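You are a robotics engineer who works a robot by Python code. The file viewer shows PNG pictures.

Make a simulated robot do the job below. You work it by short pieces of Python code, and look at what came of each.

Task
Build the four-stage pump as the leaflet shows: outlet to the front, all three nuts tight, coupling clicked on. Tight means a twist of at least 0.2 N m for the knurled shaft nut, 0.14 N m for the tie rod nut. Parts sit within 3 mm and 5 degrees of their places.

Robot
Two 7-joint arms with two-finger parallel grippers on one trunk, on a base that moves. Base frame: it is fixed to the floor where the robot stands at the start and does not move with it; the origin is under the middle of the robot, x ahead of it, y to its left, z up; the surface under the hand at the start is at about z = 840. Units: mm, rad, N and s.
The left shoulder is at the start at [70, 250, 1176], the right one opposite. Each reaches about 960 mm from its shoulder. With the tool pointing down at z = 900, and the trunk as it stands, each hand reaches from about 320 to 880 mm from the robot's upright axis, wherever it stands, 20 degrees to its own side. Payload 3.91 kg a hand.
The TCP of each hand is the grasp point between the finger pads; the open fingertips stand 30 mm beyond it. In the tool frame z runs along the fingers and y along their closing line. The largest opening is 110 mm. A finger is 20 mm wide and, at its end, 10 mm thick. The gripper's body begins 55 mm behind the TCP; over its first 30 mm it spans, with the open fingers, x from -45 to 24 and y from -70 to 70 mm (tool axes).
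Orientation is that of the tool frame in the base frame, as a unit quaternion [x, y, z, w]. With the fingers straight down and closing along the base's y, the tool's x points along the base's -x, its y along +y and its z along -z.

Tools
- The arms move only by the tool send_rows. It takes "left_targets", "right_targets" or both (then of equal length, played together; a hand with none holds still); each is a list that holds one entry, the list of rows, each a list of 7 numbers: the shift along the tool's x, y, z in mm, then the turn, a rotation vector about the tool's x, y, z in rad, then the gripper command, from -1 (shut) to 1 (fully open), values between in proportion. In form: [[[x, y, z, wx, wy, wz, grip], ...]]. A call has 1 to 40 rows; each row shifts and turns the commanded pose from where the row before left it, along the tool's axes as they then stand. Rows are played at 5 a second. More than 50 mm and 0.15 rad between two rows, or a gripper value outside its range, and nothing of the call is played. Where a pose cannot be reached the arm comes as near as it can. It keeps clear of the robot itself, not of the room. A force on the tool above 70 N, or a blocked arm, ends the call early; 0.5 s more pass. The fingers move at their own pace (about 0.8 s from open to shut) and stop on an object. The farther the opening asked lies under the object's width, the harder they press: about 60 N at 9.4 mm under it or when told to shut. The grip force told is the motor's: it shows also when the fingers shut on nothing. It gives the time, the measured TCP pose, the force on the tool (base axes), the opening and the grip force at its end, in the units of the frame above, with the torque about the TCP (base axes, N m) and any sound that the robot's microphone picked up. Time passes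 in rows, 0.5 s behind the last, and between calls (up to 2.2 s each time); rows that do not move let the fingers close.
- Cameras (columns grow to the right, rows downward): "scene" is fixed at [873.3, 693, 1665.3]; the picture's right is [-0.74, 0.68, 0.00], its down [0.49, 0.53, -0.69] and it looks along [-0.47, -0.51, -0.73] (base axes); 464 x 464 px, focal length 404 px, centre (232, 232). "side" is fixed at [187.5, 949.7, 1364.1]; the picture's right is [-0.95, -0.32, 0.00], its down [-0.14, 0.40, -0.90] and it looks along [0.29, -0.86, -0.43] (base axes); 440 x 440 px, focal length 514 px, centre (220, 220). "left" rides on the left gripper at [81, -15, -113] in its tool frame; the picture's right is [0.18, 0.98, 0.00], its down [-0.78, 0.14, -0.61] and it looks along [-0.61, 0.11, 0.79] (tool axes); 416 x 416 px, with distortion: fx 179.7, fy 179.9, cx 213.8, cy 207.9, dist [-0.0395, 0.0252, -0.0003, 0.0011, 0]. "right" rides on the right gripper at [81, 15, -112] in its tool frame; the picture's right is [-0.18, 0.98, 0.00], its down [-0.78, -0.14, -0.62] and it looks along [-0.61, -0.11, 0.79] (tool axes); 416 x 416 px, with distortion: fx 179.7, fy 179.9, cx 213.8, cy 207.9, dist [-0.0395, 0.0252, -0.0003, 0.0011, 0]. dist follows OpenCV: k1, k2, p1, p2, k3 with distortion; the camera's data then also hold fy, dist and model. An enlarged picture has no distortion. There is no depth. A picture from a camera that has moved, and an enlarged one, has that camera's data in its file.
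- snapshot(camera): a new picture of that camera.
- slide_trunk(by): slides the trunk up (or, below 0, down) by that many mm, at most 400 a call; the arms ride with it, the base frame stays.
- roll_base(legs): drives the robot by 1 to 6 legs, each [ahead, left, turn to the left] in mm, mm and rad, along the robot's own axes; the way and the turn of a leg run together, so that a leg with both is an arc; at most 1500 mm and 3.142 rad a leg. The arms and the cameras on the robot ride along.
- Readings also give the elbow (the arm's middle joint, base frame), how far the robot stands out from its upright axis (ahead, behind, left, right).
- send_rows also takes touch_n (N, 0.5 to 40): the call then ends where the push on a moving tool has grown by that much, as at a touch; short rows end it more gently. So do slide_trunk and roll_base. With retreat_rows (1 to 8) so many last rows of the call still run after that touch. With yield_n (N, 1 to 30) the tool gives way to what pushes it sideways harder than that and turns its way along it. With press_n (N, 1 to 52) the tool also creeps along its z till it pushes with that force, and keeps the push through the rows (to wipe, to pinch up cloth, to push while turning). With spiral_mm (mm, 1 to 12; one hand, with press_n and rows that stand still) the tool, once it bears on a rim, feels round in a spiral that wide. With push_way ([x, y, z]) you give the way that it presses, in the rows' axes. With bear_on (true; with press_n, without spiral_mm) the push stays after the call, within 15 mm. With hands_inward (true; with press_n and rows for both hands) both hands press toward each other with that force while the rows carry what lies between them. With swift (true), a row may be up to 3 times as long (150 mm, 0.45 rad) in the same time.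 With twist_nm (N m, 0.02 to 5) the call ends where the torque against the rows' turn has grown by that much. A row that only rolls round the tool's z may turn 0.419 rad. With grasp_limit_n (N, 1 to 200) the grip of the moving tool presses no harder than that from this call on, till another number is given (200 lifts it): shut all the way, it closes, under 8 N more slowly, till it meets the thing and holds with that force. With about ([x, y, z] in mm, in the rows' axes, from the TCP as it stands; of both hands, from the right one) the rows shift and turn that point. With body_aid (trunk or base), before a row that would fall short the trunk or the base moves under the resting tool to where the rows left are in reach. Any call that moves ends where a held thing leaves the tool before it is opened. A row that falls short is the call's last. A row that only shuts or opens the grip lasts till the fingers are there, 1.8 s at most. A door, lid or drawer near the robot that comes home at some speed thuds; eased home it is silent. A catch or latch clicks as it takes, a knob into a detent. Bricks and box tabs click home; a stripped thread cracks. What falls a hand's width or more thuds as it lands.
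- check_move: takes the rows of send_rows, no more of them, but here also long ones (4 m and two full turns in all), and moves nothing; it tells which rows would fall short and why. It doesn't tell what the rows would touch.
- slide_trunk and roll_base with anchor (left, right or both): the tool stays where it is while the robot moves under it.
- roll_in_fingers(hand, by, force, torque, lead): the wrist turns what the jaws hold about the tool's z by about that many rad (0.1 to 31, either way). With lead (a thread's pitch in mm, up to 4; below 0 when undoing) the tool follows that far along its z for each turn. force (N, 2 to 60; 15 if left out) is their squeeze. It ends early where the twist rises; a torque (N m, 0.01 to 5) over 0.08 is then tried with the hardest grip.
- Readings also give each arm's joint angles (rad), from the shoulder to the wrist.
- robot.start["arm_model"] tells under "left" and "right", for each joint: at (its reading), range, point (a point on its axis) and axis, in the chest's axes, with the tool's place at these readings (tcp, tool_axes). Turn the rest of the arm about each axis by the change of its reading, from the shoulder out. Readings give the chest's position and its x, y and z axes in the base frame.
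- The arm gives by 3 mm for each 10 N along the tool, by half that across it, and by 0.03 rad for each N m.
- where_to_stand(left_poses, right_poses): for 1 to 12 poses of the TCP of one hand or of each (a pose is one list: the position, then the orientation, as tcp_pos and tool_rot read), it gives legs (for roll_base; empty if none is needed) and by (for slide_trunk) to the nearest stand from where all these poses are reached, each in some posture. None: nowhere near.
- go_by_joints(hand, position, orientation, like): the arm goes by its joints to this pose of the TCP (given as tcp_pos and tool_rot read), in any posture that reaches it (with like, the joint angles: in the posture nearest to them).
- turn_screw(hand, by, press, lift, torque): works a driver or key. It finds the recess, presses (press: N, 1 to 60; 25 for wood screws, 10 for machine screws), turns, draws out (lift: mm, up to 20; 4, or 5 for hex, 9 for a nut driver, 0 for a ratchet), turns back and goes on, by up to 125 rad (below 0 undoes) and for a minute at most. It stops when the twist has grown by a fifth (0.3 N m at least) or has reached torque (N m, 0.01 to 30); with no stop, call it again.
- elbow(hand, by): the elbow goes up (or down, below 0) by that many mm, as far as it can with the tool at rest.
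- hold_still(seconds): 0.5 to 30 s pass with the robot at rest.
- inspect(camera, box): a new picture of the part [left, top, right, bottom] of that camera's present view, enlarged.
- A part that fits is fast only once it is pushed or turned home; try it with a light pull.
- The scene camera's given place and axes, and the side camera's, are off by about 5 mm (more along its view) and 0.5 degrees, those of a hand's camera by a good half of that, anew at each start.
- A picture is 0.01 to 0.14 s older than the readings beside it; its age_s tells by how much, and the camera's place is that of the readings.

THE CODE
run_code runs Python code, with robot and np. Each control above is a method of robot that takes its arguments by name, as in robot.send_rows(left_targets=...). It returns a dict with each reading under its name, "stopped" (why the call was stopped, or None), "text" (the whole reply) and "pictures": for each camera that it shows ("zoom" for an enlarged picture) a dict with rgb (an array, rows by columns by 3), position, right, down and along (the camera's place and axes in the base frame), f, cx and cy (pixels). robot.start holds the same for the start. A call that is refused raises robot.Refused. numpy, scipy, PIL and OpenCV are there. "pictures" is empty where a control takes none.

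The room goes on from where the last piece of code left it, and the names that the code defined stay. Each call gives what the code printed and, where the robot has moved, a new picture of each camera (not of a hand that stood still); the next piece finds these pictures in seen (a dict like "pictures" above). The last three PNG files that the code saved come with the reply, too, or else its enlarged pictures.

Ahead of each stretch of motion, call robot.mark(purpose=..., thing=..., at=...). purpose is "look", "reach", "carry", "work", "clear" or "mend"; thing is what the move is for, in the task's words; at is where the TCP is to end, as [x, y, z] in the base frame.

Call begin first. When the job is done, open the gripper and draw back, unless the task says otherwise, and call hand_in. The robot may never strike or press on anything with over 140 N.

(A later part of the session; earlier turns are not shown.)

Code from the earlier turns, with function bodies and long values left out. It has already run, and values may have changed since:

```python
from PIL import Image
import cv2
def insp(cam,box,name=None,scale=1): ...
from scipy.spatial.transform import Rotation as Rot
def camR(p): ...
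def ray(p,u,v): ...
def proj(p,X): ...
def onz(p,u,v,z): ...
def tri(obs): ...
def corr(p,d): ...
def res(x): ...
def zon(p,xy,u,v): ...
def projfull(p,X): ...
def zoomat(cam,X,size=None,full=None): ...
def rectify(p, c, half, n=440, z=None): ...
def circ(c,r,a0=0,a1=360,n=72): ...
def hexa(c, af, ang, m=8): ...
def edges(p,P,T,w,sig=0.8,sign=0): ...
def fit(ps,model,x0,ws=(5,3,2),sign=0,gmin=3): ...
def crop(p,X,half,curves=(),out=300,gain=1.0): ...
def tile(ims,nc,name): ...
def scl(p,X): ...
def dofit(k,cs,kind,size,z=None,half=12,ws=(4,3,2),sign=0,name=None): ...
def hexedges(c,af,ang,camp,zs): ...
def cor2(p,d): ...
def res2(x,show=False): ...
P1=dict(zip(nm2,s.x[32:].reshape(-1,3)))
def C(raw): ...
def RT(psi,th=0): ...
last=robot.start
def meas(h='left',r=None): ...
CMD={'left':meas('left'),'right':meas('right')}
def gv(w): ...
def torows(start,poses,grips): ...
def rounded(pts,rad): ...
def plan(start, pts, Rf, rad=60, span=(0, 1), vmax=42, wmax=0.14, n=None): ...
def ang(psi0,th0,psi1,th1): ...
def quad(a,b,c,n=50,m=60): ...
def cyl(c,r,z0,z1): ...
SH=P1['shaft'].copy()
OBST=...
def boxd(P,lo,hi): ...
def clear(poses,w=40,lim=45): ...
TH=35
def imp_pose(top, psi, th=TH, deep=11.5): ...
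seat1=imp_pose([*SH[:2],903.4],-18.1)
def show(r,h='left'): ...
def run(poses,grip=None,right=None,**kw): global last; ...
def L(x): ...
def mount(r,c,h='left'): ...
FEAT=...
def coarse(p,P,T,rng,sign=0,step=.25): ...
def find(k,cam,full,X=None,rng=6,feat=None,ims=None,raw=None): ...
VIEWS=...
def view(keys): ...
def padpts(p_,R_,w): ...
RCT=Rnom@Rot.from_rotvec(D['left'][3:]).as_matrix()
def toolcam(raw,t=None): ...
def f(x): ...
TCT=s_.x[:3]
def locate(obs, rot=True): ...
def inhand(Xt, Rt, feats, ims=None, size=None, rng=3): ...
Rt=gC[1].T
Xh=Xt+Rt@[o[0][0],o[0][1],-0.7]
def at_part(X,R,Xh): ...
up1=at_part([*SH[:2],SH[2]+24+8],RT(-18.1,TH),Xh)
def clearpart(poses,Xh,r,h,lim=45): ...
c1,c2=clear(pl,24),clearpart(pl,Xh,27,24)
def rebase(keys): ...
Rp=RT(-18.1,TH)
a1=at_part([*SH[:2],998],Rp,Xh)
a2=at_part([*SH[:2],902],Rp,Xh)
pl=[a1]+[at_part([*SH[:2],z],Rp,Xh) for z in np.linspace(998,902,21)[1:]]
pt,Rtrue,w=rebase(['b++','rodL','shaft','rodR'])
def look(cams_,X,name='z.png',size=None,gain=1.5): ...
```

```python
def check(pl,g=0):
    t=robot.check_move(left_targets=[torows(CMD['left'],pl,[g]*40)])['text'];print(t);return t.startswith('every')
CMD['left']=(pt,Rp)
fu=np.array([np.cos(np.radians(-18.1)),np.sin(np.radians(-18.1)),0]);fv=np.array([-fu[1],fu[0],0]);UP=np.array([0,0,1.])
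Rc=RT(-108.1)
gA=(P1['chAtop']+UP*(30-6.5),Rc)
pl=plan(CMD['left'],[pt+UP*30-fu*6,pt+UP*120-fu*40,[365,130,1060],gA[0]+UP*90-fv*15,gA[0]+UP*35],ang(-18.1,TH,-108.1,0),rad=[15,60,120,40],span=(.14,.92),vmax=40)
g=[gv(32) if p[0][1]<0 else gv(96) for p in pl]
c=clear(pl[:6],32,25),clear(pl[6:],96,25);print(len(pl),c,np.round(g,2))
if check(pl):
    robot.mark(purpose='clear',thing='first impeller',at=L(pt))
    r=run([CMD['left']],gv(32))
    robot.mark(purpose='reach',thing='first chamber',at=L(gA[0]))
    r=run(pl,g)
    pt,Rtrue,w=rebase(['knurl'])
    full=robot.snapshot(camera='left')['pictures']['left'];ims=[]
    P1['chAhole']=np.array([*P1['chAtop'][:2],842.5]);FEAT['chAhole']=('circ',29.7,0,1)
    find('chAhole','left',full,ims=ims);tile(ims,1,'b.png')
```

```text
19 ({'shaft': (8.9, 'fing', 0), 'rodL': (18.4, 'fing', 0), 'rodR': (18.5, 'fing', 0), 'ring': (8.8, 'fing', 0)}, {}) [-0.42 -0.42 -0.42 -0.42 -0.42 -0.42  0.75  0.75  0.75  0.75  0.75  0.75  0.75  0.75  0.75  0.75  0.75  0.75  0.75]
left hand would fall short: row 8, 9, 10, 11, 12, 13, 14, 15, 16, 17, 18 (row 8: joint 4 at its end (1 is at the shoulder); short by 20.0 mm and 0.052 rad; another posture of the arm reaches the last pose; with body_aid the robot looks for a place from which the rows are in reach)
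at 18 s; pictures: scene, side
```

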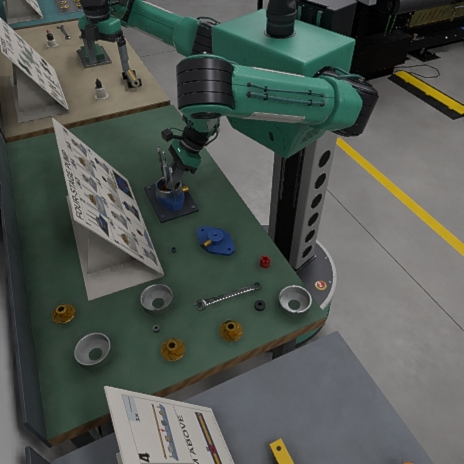

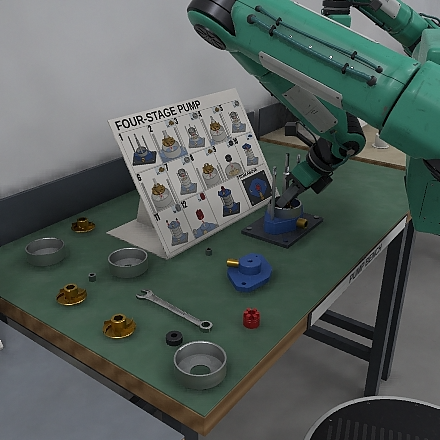

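```python
def sm(t,a,b): return float(np.clip((t-a)/(b-a),0,1))
pl=plan(CMD['left'],[pt+UP*30-fu*6,pt+UP*150-fu*15,[425,120,1065],gA[0]+UP*100-fv*25+fu*10,gA[0]+UP*35],lambda t:RT(-18.1-90*sm(t,.2,.92),TH*(1-sm(t,.13,.45))),rad=[15,45,120,40],vmax=40)
g=[gv(32) if p[0][1]<0 else gv(96) for p in pl];k=sum(a<0 for a in g)
c=clear(pl[:k],32,25),clear(pl[k:],96,25);print(len(pl),c,np.round(g,2))
if check(pl) and min(v[0] for v in c[0].values())>6:
    robot.mark(purpose='clear',thing='first impeller',at=L(pt))
    r=run([CMD['left']],gv(32))
    robot.mark(purpose='reach',thing='first chamber',at=L(gA[0]))
    r=run(pl,g)
    P1['chAhole']=np.array([*P1['chAtop'][:2],842.5]);FEAT['chAhole']=('circ',29.7,0,1)
    pt,Rtrue,w=rebase(['knurl','chAhole'])
```

```text
20 ({'shaft': (8.9, 'fing', 1), 'rodL': (18.4, 'fing', 0), 'rodR': (18.5, 'fing', 0), 'ring': (9.0, 'fing', 0)}, {}) [-0.42 -0.42 -0.42 -0.42 -0.42 -0.42 -0.42  0.75  0.75  0.75  0.75  0.75  0.75  0.75  0.75  0.75  0.75  0.75  0.75  0.75]
every row is in reach
t 18.2 stopped: None | pos [ 368.7 -103.7  925.4] err [-1.27  0.48  0.95] rot err [ 0.04 -0.15 -0.1 ] F [-0.1, -0.6, 0.3] M [0.01, 0.03, 0.02] open 32.4 grip 0.1
    {'left_mean force': [0.56, -0.34, -0.22], 'right_mean force': [0.11, -0.2, 0.06], "left joints allow a turn about the tool's z of": [0.873, -1.571]}
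t 23.2 stopped: None | pos [396.3 398.4 926. ] err [-1.04 -1.16 -0.86] rot err [-0.03 -0.16 -0.13] F [0.3, -0.8, 0.0] M [0.01, 0.02, -0.03] open 95.7 grip 0.1
    {"left joints allow a turn about the tool's z of": [1.92, -4.014]}
  knurl left at [460.72 346.28 852.45] d [-0.44  0.01] size [10.45] 0.01 72
  chAhole left at [397.79 399.12 842.5 ] d [ 0.45 -0.43] size [29.31] 0.0 72
true [396.57 399.08 926.49] off [-0.78 -0.47 -0.37] rot [-0.01 -0.19 -0.13] worst 0.7
at 23 s; pictures: scene, left, side, a.png
```

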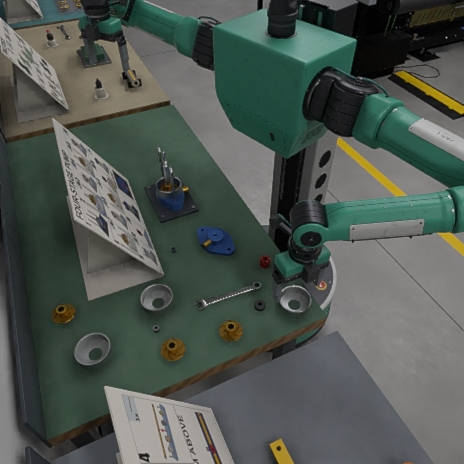

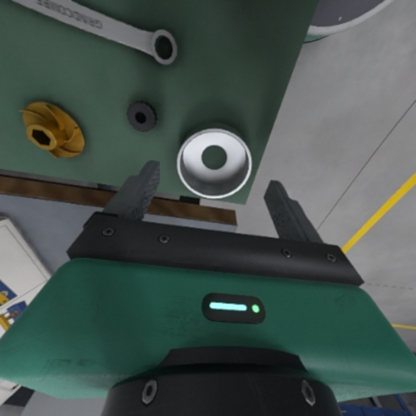

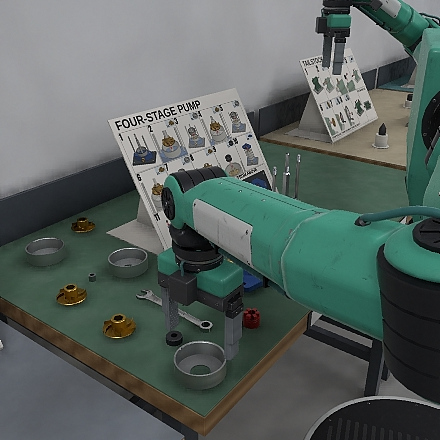

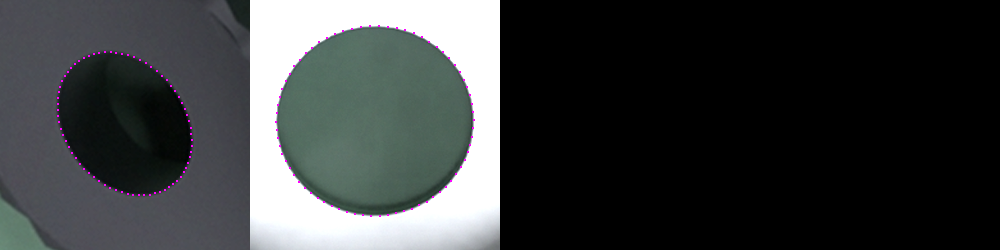

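```python
def hubcheck(z0,cs=('side','scene')):
    ps=[C(zoomat(c,[*SH[:2],z0])) for c in cs]
    tile([crop(p,[*SH[:2],z0],scl(p,SH)*22,[circ([*SH[:2],z0],12,n=40)[0]],450,1.8) for p in ps],2,'z.png')
hubcheck(904)
CMD['left']=(pt,Rc)
r=run(plan(CMD['left'],[gA[0]],Rc,vmax=16))
r=run([CMD['left']],-1,grasp_limit_n=25)
Xh=np.array([0,0,23.5]);Rt=Rc.T
def inhand3(Xh,Rt,dia=75.7,size=130):
    full=robot.snapshot(camera='left')['pictures']['left']
    def pc(raw):
        q=dict(raw);q['position']=Rt.T@(TCT-Xh);q['right'],q['down'],q['along']=(Rt.T@RCT).T;return q
    p=pc(zoomat('left',[0,0,0],size=size,full=pc(full)))
    m=lambda x:circ(x,dia/2,n=120);x0=coarse(p,*m([0,0,0]),3)
    x,e,n=fit(p,m,x0,ws=(3,2,1.5));print('  rim in hand',x,round(e,2),n)
    Image.fromarray(crop(p,[0,0,0],200,[m(x)[0]],700,1.2)).save('h.png');return Xh+Rt@x
Xh=inhand3(Xh,Rt);print(Xh)
```

```text
t 24.4 stopped: None | pos [397.6 399.8 892.3] err [0.26 0.24 0.44] rot err [ 0.    0.   -0.13] F [0.4, -0.6, -1.0] M [0.02, 0.01, 0.02] open 95.7 grip 0.0
    {"left joints allow a turn about the tool's z of": [1.92, -4.014]}
t 25.9 stopped: None | pos [397.4 399.9 893. ] err [0.06 0.34 1.14] rot err [-0.04  0.25 -0.04] F [0.2, 0.2, 0.7] M [0.0, -0.02, 0.01] open 74.2 grip 23.8
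    {'left_mean force': [-0.08, -0.07, -0.04], 'right_mean force': [0.08, 0.06, -0.18], "left joints allow a turn about the tool's z of": [1.92, -4.014]}
  rim in hand [0.36 0.24 0.09] 0.11 114
[-0.34 -0.27 23.41]
at 26 s; pictures: scene, left, side, z.png, h.png
```

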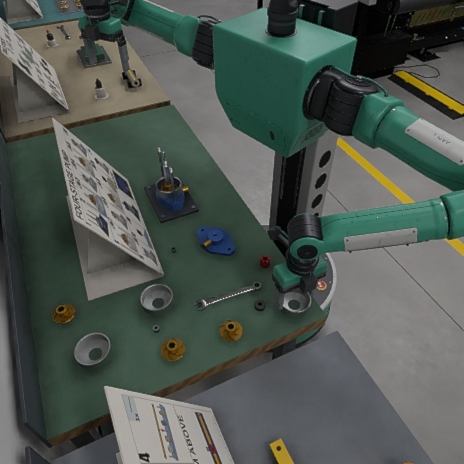

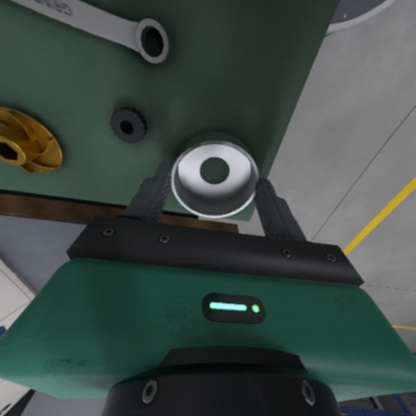

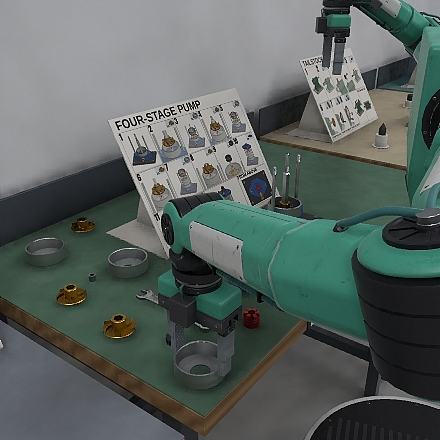

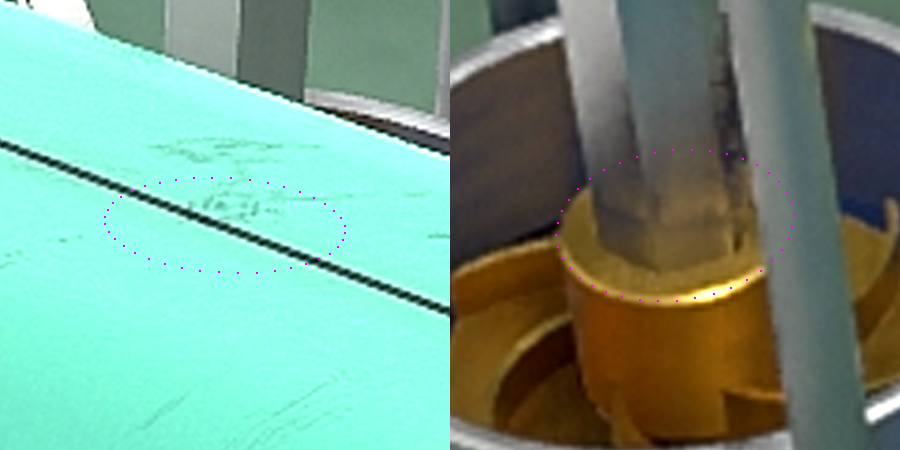

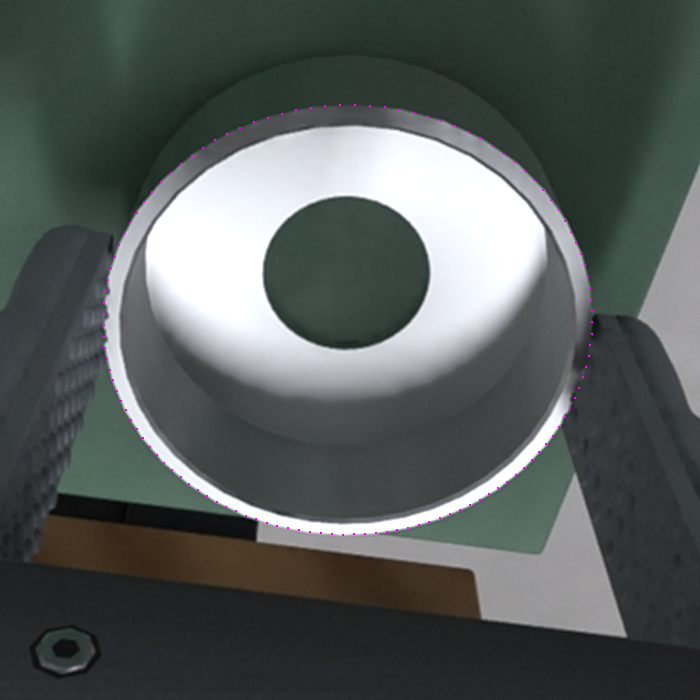

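```python
OBST.pop('chA')
up=at_part([*SH[:2],SH[2]+28+8],Rc,Xh);p0=CMD['left'][0]
pl=plan(CMD['left'],[p0+UP*90,[415,130,1090],up[0]+UP*28+fv*8,up[0]],Rc,rad=[60,120,40],vmax=40)
print(len(pl),clear(pl,76),clearpart(pl,Xh,38,28))
if check(pl,-1):
    robot.mark(purpose='carry',thing='first chamber',at=L([*SH[:2],965]))
    r=run(pl)
    Xh2=inhand3(Xh,Rt);print(Xh2)
    pt,Rtrue,w=rebase(['b+-','b--','rodR'])
    ps=look(['side','scene'],[*SH[:2],1020])
```

```text
18 {'shaft': (42.5, 'fing', 17)} {'shaft': (8.0, 17), 'rodL': (25.9, 17), 'rodR': (25.9, 17)}
every row is in reach
t 30.7 stopped: None | pos [ 383.1 -109.2 1078. ] err [ 0.36 -0.37  0.32] rot err [-0.07  0.09 -0.13] F [-1.3, -0.4, -2.3] M [-0.01, -0.01, -0.02] open 74.2 grip 24.0
    {"left joints allow a turn about the tool's z of": [2.967, -3.84]}
  rim in hand [-0.01  0.08 -0.08] 0.11 113
[-0.41 -0.23 23.49]
  b+- left at [ 406.66 -191.89  854.39] d [ 1.35 -0.6 ] size [11.44 11.85] 0.03 48
  b-- left at [ 317.38 -162.55  854.39] d [ 1.04 -0.35] size [11.42 11.82] 0.01 48
  rodR left at [ 368.82 -160.7  1002.31] d [ 1.81 -2.89] size [7.4] 0.19 43
true [ 382.33 -104.29 1075.34] off [-0.4   4.54 -2.35] rot [-0.84 -0.18 -0.14] worst 14.0
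at 31 s; pictures: scene, left, side, h.png, a.png, z.png
```

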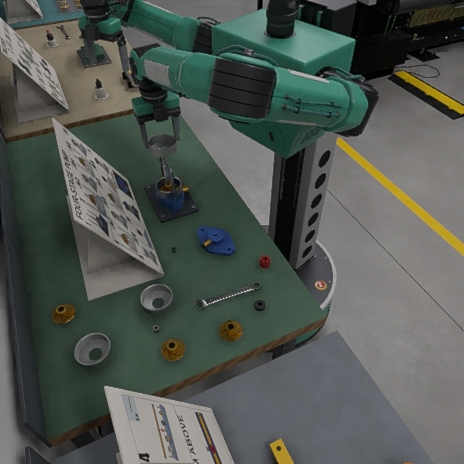

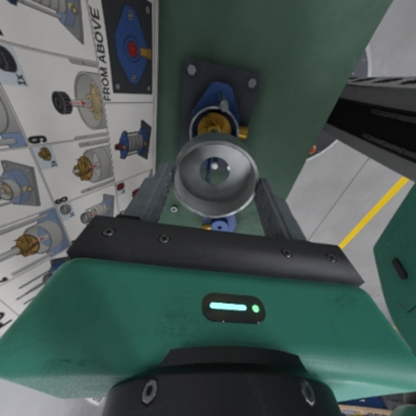

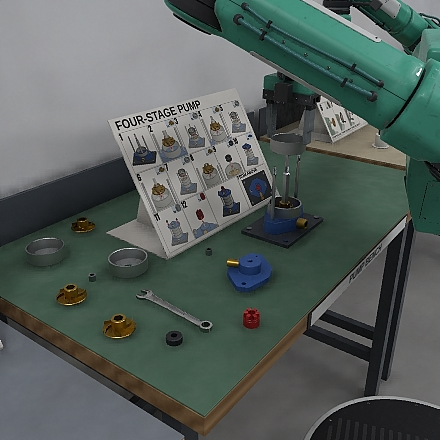

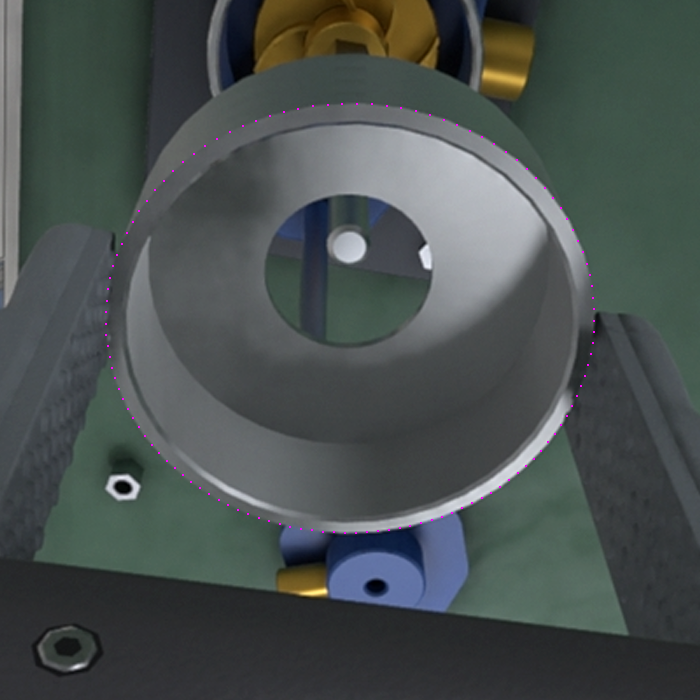

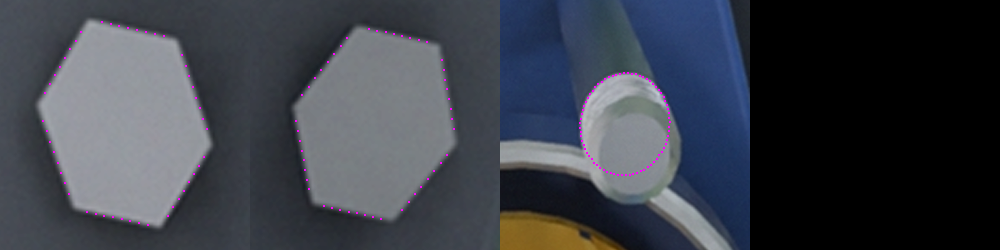

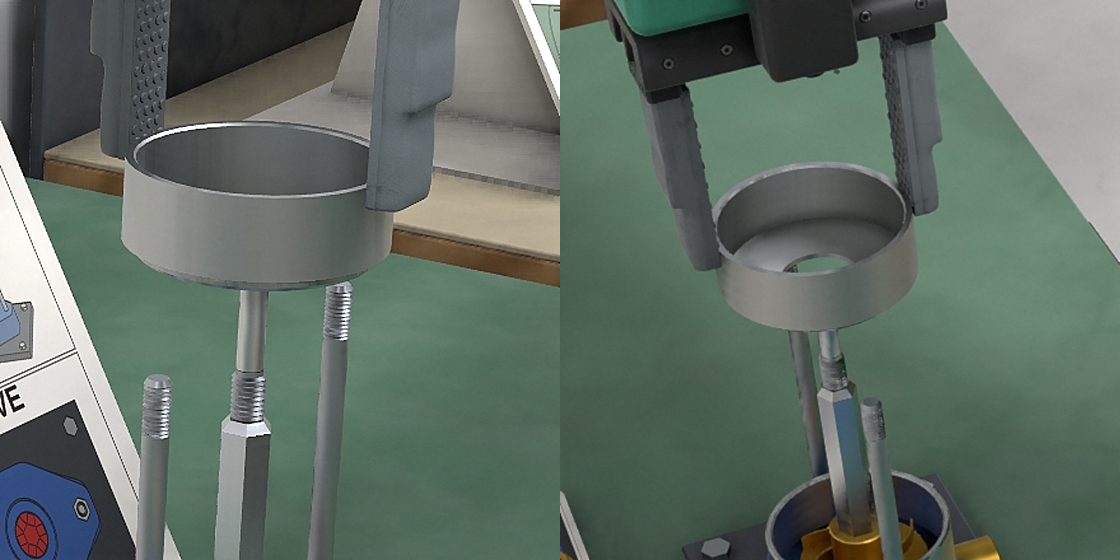

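```python
VIEWS.pop();Xh=Xh2
pt,Rtrue,w=rebase(['b+-','b--','shaft','nut1'])
if w<3:
    CMD['left']=(pt,Rc)
    a1=at_part([*SH[:2],1040],Rc,Xh);a2=at_part([*SH[:2],948],Rc,Xh)
    r=run(plan(CMD['left'],[a1[0],a2[0]],Rc,rad=5,vmax=20))
    pt,Rtrue,w=rebase(['b+-','b--'])
    print('rim',pt+Rtrue@Xh,SH)
    def rimfit(z0,cs=('side','scene'),tilt=False):
        ps=[C(zoomat(c,[*SH[:2],z0+15])) for c in cs]
        def m(x):
            P,T=circ([0,0,0],37.85,n=120);R=Rot.from_rotvec(np.radians([*x[3:5],0])).as_matrix() if tilt else np.eye(3)
            return P@R.T+x[:3],T@R.T
        x,e,n=fit(ps,m,[*SH[:2],z0]+([0,0] if tilt else []),ws=(4,2.5,1.5));print('rim by fixed cameras',x,round(e,2),n)
        tile([crop(p,[*SH[:2],z0+15],scl(p,SH)*72,[m(x)[0][::2]],600,1.5) for p in ps],2,'z.png');return x
    x=rimfit(948)
```

```text
b+- left at [ 406.66 -191.89  854.39] d [ 1.35 -0.6 ] size [11.44 11.87] 0.01 48
  b-- left at [ 317.38 -162.56  854.39] d [ 1.04 -0.35] size [11.42 11.81] 0.0 48
  shaft left at [ 384.51 -108.89 1018.27] d [ 1.42 -0.3 ] size [6.07] 0.09 72
  nut1 left at [505.47  64.25 852.48] d [2.21 0.4 ] size [8.25] 0.01 72
true [ 383.08 -107.66 1076.27] off [ 0.35  1.16 -1.41] rot [ 0.03  0.01 -0.11] worst 1.4
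t 32.7 stopped: None | pos [ 383.  -110.6  973.1] err [ 0.25 -1.69  1.61] rot err [-0.07  0.09 -0.13] F [0.5, 0.0, -1.8] M [0.0, 0.03, 0.02] open 74.2 grip 24.2
    {"left joints allow a turn about the tool's z of": [2.967, -3.316]}
  b+- left at [ 405.02 -191.42  854.39] d [-0.29 -0.12] size [11.27 11.74] 0.02 48
  b-- left at [ 316.75 -162.45  854.39] d [ 0.41 -0.25] size [11.28 11.7 ] 0.01 48
true [ 383.46 -109.13  972.26] off [ 0.71 -0.22  0.76] rot [ 0.09  0.13 -0.13] worst 0.6
rim [ 383.75 -108.78  948.76] [ 383.09 -108.59 1018.27]
rim by fixed cameras [ 383.28 -109.09  948.87] 0.15 151
at 33 s; pictures: scene, left, side, a.png, z.png
```

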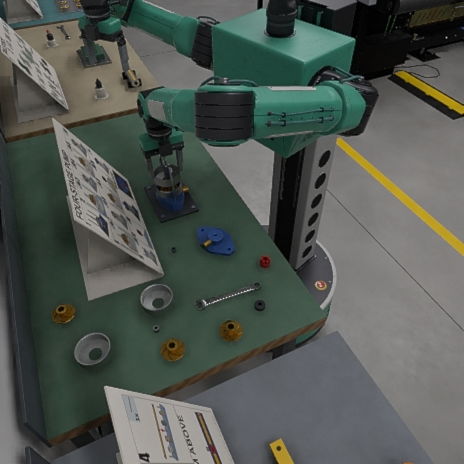

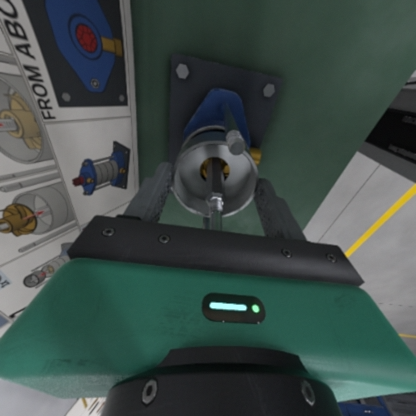

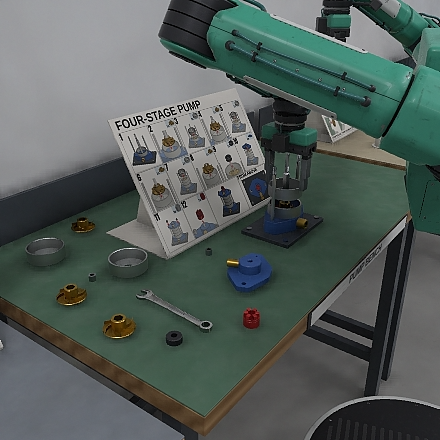

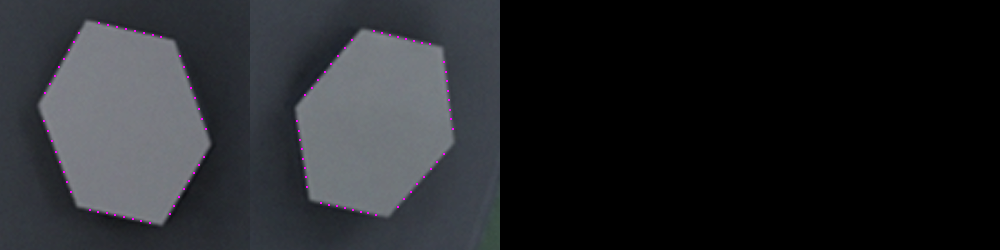

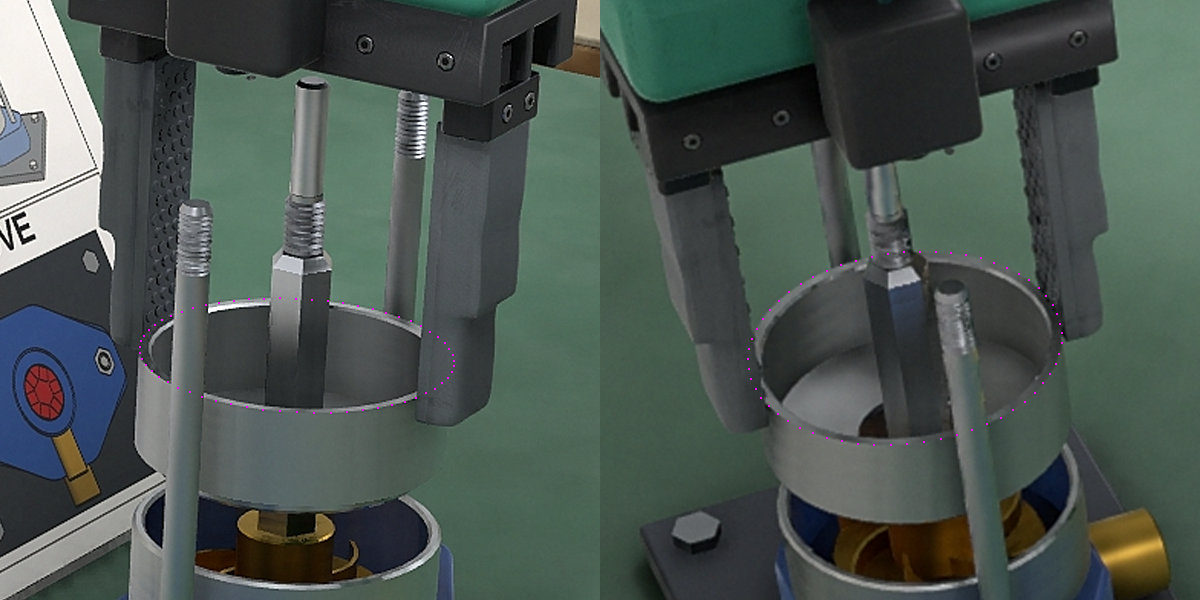

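```python
CMD['left']=(pt,Rc)
r=run([(pt+[-.4,.35,-4],Rc),(pt+[-.4,.35,-8],Rc)],touch_n=5)
x=rimfit(941)
if np.linalg.norm(x[:2]-SH[:2])<0.9:
    robot.mark(purpose='clear',thing='first chamber',at=L(CMD['left'][0]))
    r=run([CMD['left']],gv(90))
    x=rimfit(927.4,tilt=True)
```

```text
t 33.5 stopped: None | pos [ 382.5 -109.6  964.4] err [-0.56 -0.82  0.14] rot err [-0.07  0.09 -0.13] F [0.0, 0.1, -2.8] M [-0.01, 0.02, -0.02] open 74.2 grip 23.9
    {"left joints allow a turn about the tool's z of": [2.967, -3.316]}
rim by fixed cameras [ 382.03 -108.25  941.64] 0.13 147
at 34 s; pictures: scene, left, side, z.png
```

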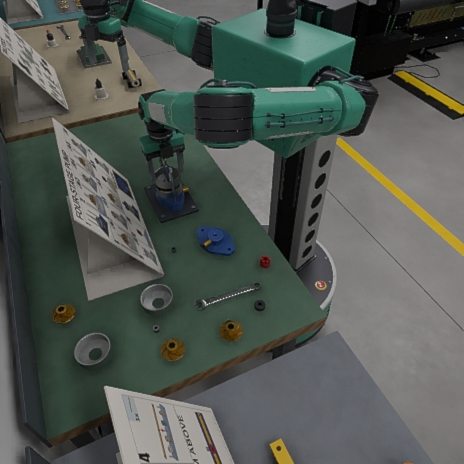

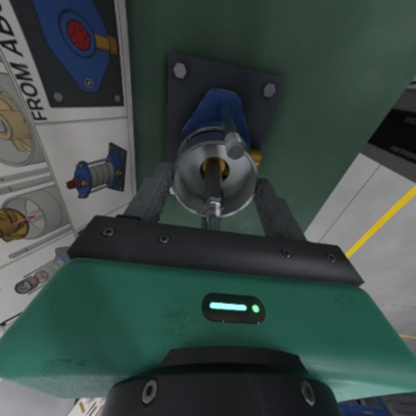

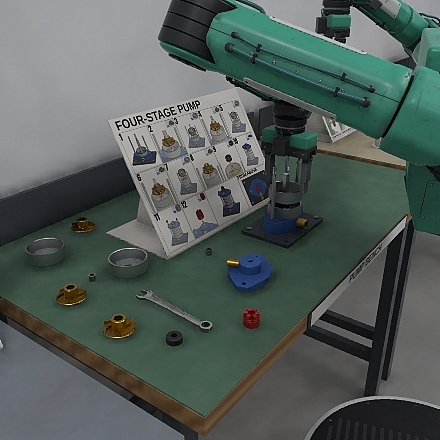

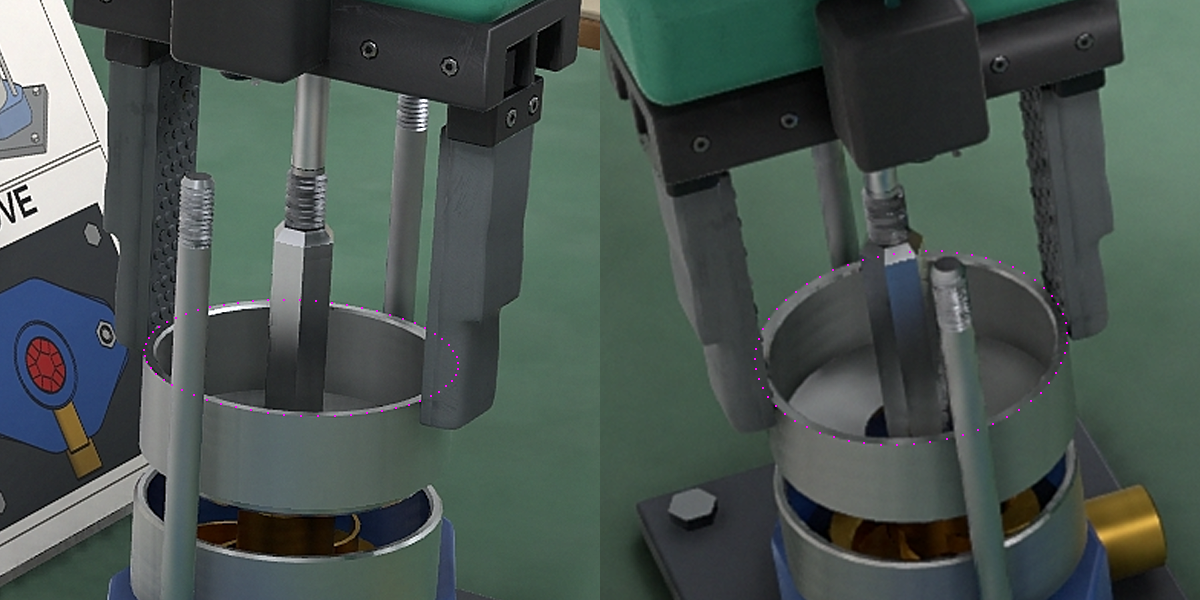

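```python
q=(CMD['left'][0]+[.7,-.2,-.3],Rc)
robot.mark(purpose='clear',thing='first chamber',at=L(q[0]))
r=run([q,q,q],[-1,-1,gv(90)])
x=rimfit(927.4,tilt=True)
```

```text
t 34.4 stopped: None | pos [ 382.6 -109.2  964.7] err [-1.16 -0.22  0.74] rot err [ 0.03  0.16 -0.04] F [0.3, 0.1, 0.3] M [-0.02, 0.0, 0.02] open 90.3 grip 0.0
    {'left_mean force': [0.19, 0.0, -0.92], 'right_mean force': [-0.28, 0.36, -0.02], "left joints allow a turn about the tool's z of": [2.967, -3.316]}
rim by fixed cameras [ 383.7  -106.86  928.9     0.48   -0.42] 0.41 159
at 34 s; pictures: scene, left, side, z.png
```

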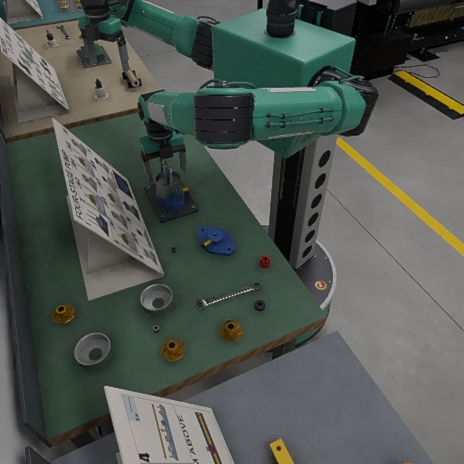

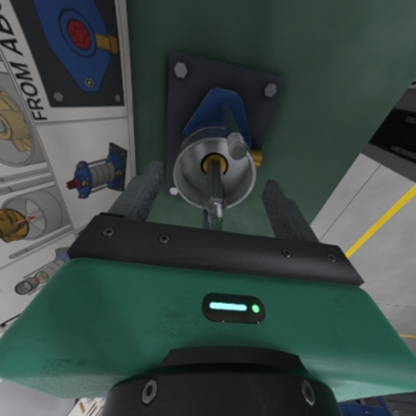

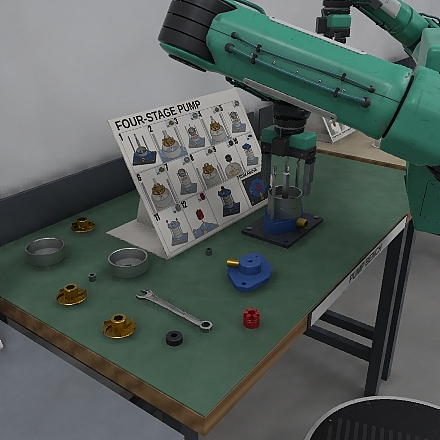

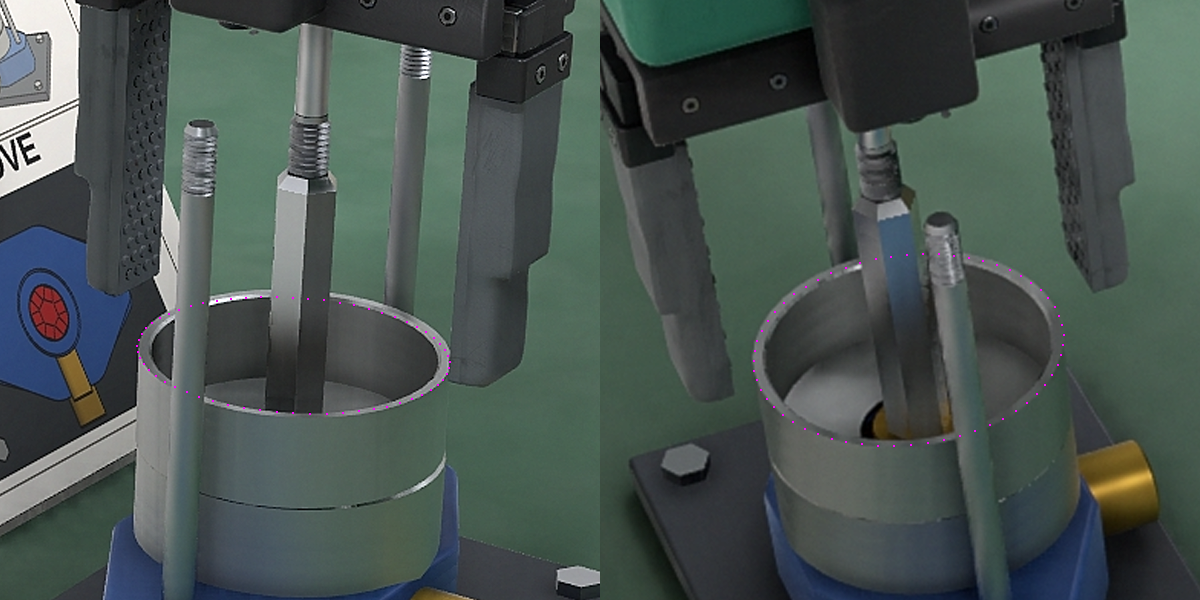

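```python
def rimfit2(z0,cs=('side','scene','right'),seam=24):
    ps=[C(zoomat(c,[*SH[:2],z0-5])) for c in cs]
    def m(x):
        P,T=circ([0,0,0],37.85,n=120);R=Rot.from_rotvec(np.radians([*x[3:5],0])).as_matrix()
        return P@R.T+x[:3],T@R.T
    rs=[fit(ps[:2],m,[*SH[:2],z0+dz,0,0],ws=(2.5,2,1.5)) for dz in(-1.5,-.75,0,.75,1.5)]
    x,e,n=min(rs,key=lambda r:r[1]);print('rim',x,round(e,2),n)
    tile([crop(p,[*SH[:2],z0-14],scl(p,SH)*48,[m(x)[0][::3]] if i<2 else [],520,1.7) for i,p in enumerate(ps)],2,'z.png');return x
x=rimfit2(928.5)
```

```text
rim [ 383.53 -107.27  929.06   -0.94   -0.07] 0.18 181
at 34 s; pictures: z.png
```

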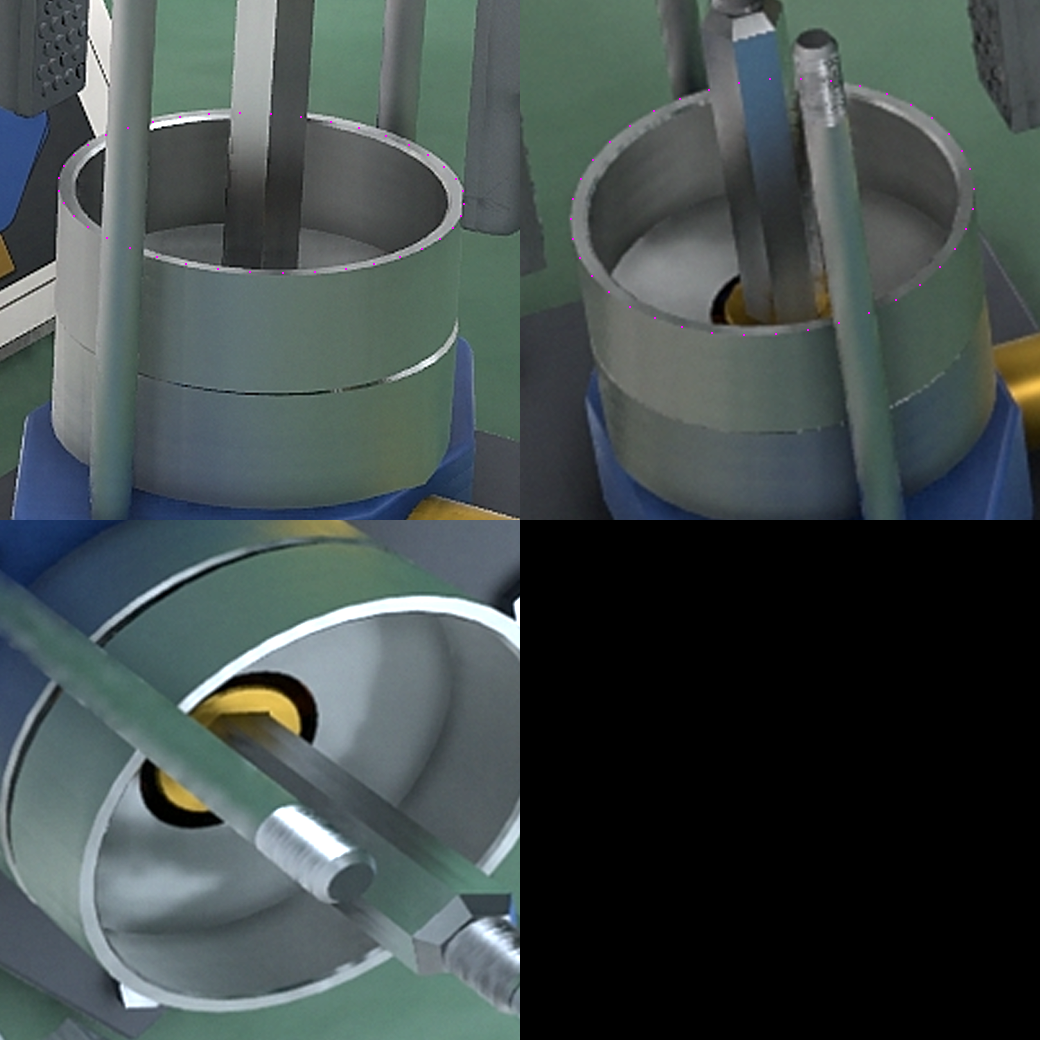

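```python
OBST['ring']=cyl(SH,35,880,929)
p0=CMD['left'][0]
gD=imp_pose(P1['impD'],-69.0,deep=12)
pl=plan(CMD['left'],[p0+UP*135,[560,170,1085],[740,195,1020],gD[0]+UP*75+[-12,30,0],gD[0]+UP*35],lambda t:RT(-108.1+39.1*sm(t,.15,.85),TH*sm(t,.3,.8)),rad=[45,120,70,30],vmax=42)
g=[gv(90) if p[0][2]<1070 and p[0][1]<0 else gv(42) for p in pl];k=sum(a>0 for a in g)
c=clear(pl[:k],90),clear(pl[k:],42);print(len(pl),c)
if check(pl) and c[1].get('leaf',[99])[0]>30:
    robot.mark(purpose='reach',thing='second impeller',at=L(gD[0]))
    r=run(pl,g);print(r['left_elbow'])
    pt,Rtrue,w=rebase(['impD'])
```

```text
21 ({'shaft': (15.3, 'body', 0), 'rodL': (34.4, 'box', 0), 'rodR': (38.6, 'body', 0), 'ring': (21.7, 'fing', 0)}, {'shaft': (42.4, 'fing', 0), 'leaf': (37.6, 'body', 15), 'impD': (24.7, 'fing', 17)})
every row is in reach
t 39.1 stopped: None | pos [809.5  53.6 918.3] err [-0.39 -0.26  0.52] rot err [0.04 0.26 0.12] F [-0.5, 0.5, 0.2] M [0.01, 0.0, 0.0] open 41.6 grip 0.1
    {"left joints allow a turn about the tool's z of": [2.269, -4.189]}
[455.6, 343.0, 1142.1]
  impD left at [815.48  44.03 864.47] d [1.28 1.38] size [14.34 20.87] 0.01 48
true [808.55  53.86 917.73] off [-1.35 -0.01 -0.05] rot [ 0.09  0.34 -0.13] worst 0.5
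at 39 s; pictures: scene, left, side, a.png
```

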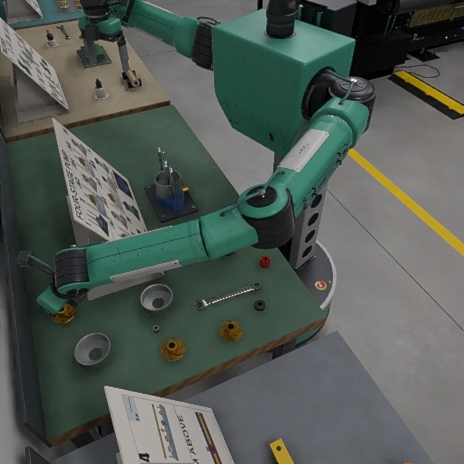

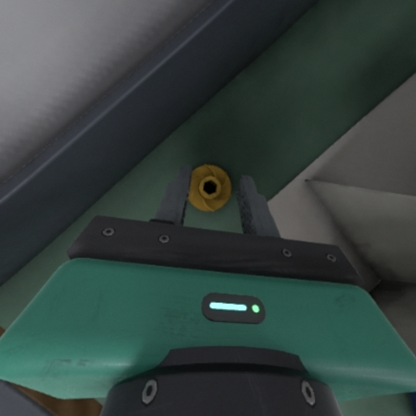

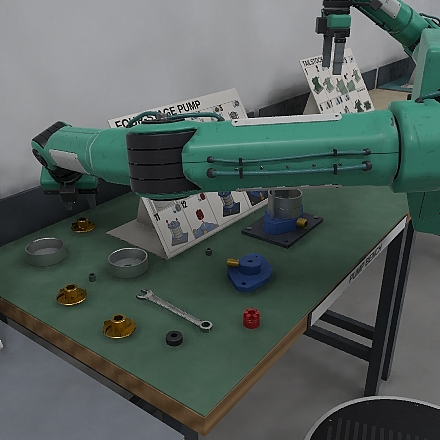

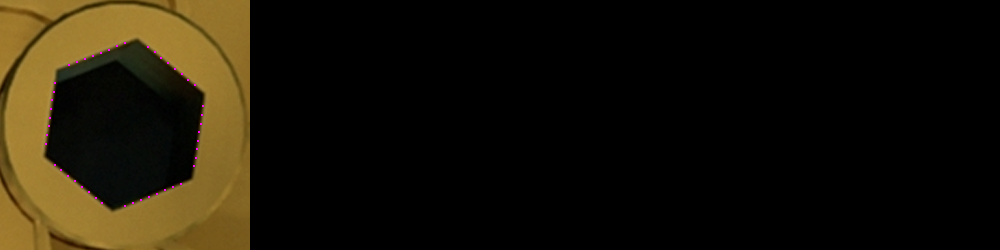

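```python
CMD['left']=(pt,gD[1])
r=run(plan(CMD['left'],[gD[0]],gD[1],vmax=16))
r=run([CMD['left']],-1,grasp_limit_n=40)
Xt=gD[1].T@(P1['impD']-gD[0]);Rt=gD[1].T
o,p=inhand(Xt,Rt,[('hex',14.35,21,1,0)])
Xh=Xt+Rt@[o[0][0],o[0][1],-0.5];OBST.pop('impD')
Rp=RT(-69.0+(71.9-o[0][3]),TH)
up=at_part([*SH[:2],SH[2]+24+8],Rp,Xh);p0=CMD['left'][0]
pl=plan(CMD['left'],[p0+UP*70+[-8,25,0],[730,215,1015],[520,155,1070],up[0]+[5,15,35],up[0]],Rp,rad=[40,70,120,45],span=(.35,.92))
c1,c2=clear(pl,24),clearpart(pl,Xh,27,24);print(len(pl),c1,c2)
if 20<r['left_opening']<24 and min(c1.get('leaf',[99])[0],c2.get('leaf',[99])[0])>30 and c2.get('chC',[99])[0]>20 and check(pl,-1):
    robot.mark(purpose='carry',thing='second impeller',at=L(at_part([*SH[:2],928],Rp,Xh)[0]))
    r=run(pl)
    o,p=inhand(Xh,Rt,[('hex',14.35,21,0,0)],rng=1)
    pt,Rtrue,w=rebase(['b++','rodL','shaft']);print('hub top',pt+Rtrue@Xh)
```

```text
t 40.3 stopped: None | pos [811.2  52.8 884.7] err [ 1.31 -1.06  1.92] rot err [-0.02  0.25 -0.15] F [-0.5, -0.4, 0.2] M [0.03, -0.02, 0.01] open 41.6 grip 0.0
    {"left joints allow a turn about the tool's z of": [2.094, -4.189]}
t 41.5 stopped: None | pos [811.1  53.  885.2] err [ 1.21 -0.86  2.42] rot err [-0.17  0.09 -0.03] F [1.3, -0.7, 1.8] M [-0.08, 0.0, -0.02] open 21.5 grip 35.3
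    {'left_mean force': [0.19, -0.16, 0.51], 'right_mean force': [-0.03, -0.31, 0.25], "left joints allow a turn about the tool's z of": [2.094, -4.189]}
  in hand hex [ 0.52 -0.54 14.25 21.25] 0.08 48
20 {'leaf': (41.1, 'body', 2), 'shaft': (21.1, 'fing', 19), 'rodR': (44.6, 'fing', 19)} {'shaft': (8.0, 19), 'rodL': (31.8, 19), 'rodR': (31.7, 19)}
every row is in reach
t 46.0 stopped: None | pos [ 369.7 -106.1 1070. ] err [-1.24 -1.23  0.92] rot err [-0.09 -0.02 -0.14] F [0.1, 0.2, -1.2] M [-0.01, 0.02, 0.0] open 21.5 grip 35.5
    {"left joints allow a turn about the tool's z of": [5.061, -1.222]}
  in hand hex [ 0.    0.05 14.4  21.28] 0.09 46
  b++ left at [448.26 -53.49 854.39] d [-1.59  1.52] size [11.44 11.85] 0.0 48
  rodL left at [ 395.91  -60.52 1002.31] d [-3.34 -1.22] size [6.93] 0.18 37
  shaft left at [ 381.59 -107.29 1018.27] d [-1.5  1.3] size [5.96] 0.08 69
true [ 370.95 -103.21 1080.66] off [ 0.01  1.66 11.58] rot [-0.94  0.66 -0.35] worst 12.2
hub top [ 382.86 -107.31 1061.78]
at 46 s; pictures: scene, left, side, h.png, a.png
```

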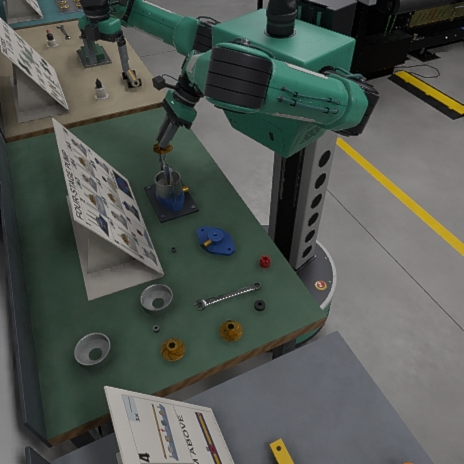

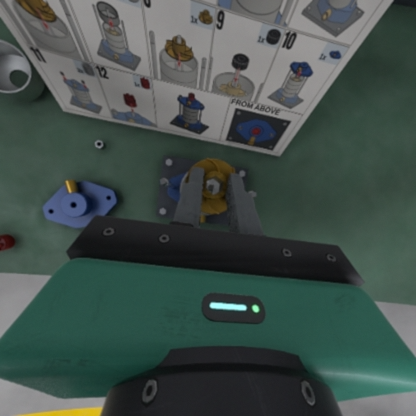

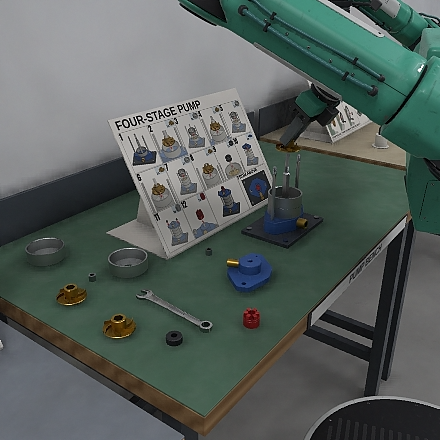

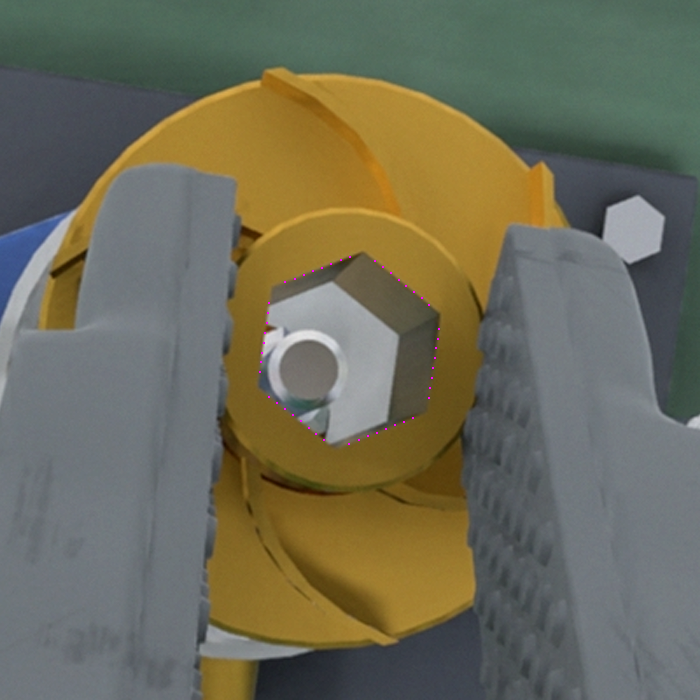

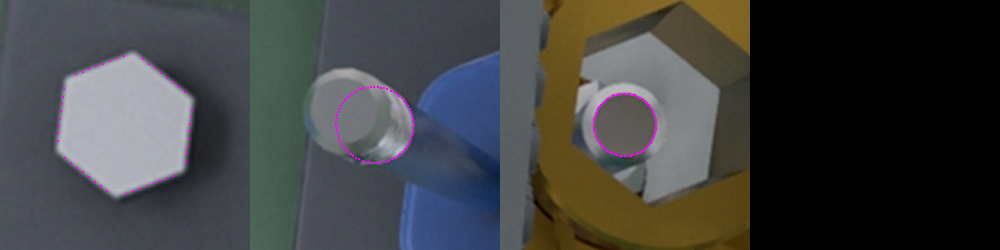

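```python
VIEWS.pop()
def view(keys):
    full=robot.snapshot(camera='left')['pictures']['left'];ims=[];obs=[]
    for k in keys:
        u=projfull(full,P1[k])
        if (u<6).any() or (u>410).any(): print('  out of view',k);continue
        raw,uv,Y,x=find(k,'left',full,ims=ims)
        if abs(x[2]/FEAT[k][1]-1)<0.04: obs.append((k,raw,uv))
        else: print('  rejected',k)
    VIEWS.append(dict(r=last,cmd=CMD['left'],full=full,obs=obs));tile(ims,4,'a.png');return full
pt,Rtrue,w=rebase(['b++','shaft','nut1','headh2']);print('hub top',pt+Rtrue@Xh)
if w<3:
    CMD['left']=(pt,Rp)
    pl=[at_part([*SH[:2],z],Rp,Xh) for z in np.linspace(1045.5,926,26)]
    print(clear(pl,24,20))
    r=run(pl,touch_n=10)
    pt,Rtrue,w=rebase(['b++','shaft','nut1','rodL']);print('hub top',pt+Rtrue@Xh)
    ps=look(['side','scene'],[*SH[:2],940])
```

```text
b++ left at [448.26 -53.49 854.39] d [-1.59  1.52] size [11.44 11.86] 0.01 48
  shaft left at [ 381.59 -107.3  1018.27] d [-1.5   1.29] size [5.96] 0.07 67
  nut1 left at [501.76  65.44 852.48] d [-1.5   1.59] size [8.35] 0.01 72
  headh2 left at [402.05  68.14 854.47] d [-1.67  1.54] size [8.82] 0.02 72
true [ 370.72 -105.38 1068.1 ] off [-0.22 -0.51 -0.98] rot [-0.12  0.03 -0.32] worst 0.6
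hub top [ 382.84 -109.21 1049.29]
{'shaft': (4.7, 'fing', 4), 'ring': (8.6, 'fing', 25), 'rodL': (19.7, 'body', 25)}
t 51.7 stopped: None | pos [ 369.7 -103.8  948.1] err [-1.24  1.07  3.29] rot err [-0.3   0.02 -0.21] F [-1.0, -1.6, 0.1] M [-0.12, 0.06, 0.01] open 21.5 grip 35.0
    {"left joints allow a turn about the tool's z of": [1.745, -1.571]}
  b++ left at [449.18 -54.39 854.39] d [-0.66  0.61] size [11.35 11.82] 0.01 48
  shaft left at [ 382.33 -107.38 1018.27] d [-0.77  1.21] size [5.93] 0.1 67
  nut1 left at [502.43  63.91 852.48] d [-0.83  0.06] size [8.45] 0.01 72
  rodL left at [ 398.35  -58.62 1002.31] d [-0.9   0.68] size [5.91] 0.2 66
true [ 371.17 -104.55  948.68] off [0.22 0.32 3.87] rot [-0.22  0.16 -0.31] worst 1.1
hub top [ 383.24 -108.41  929.85]
at 52 s; pictures: scene, left, side, a.png, z.png
```

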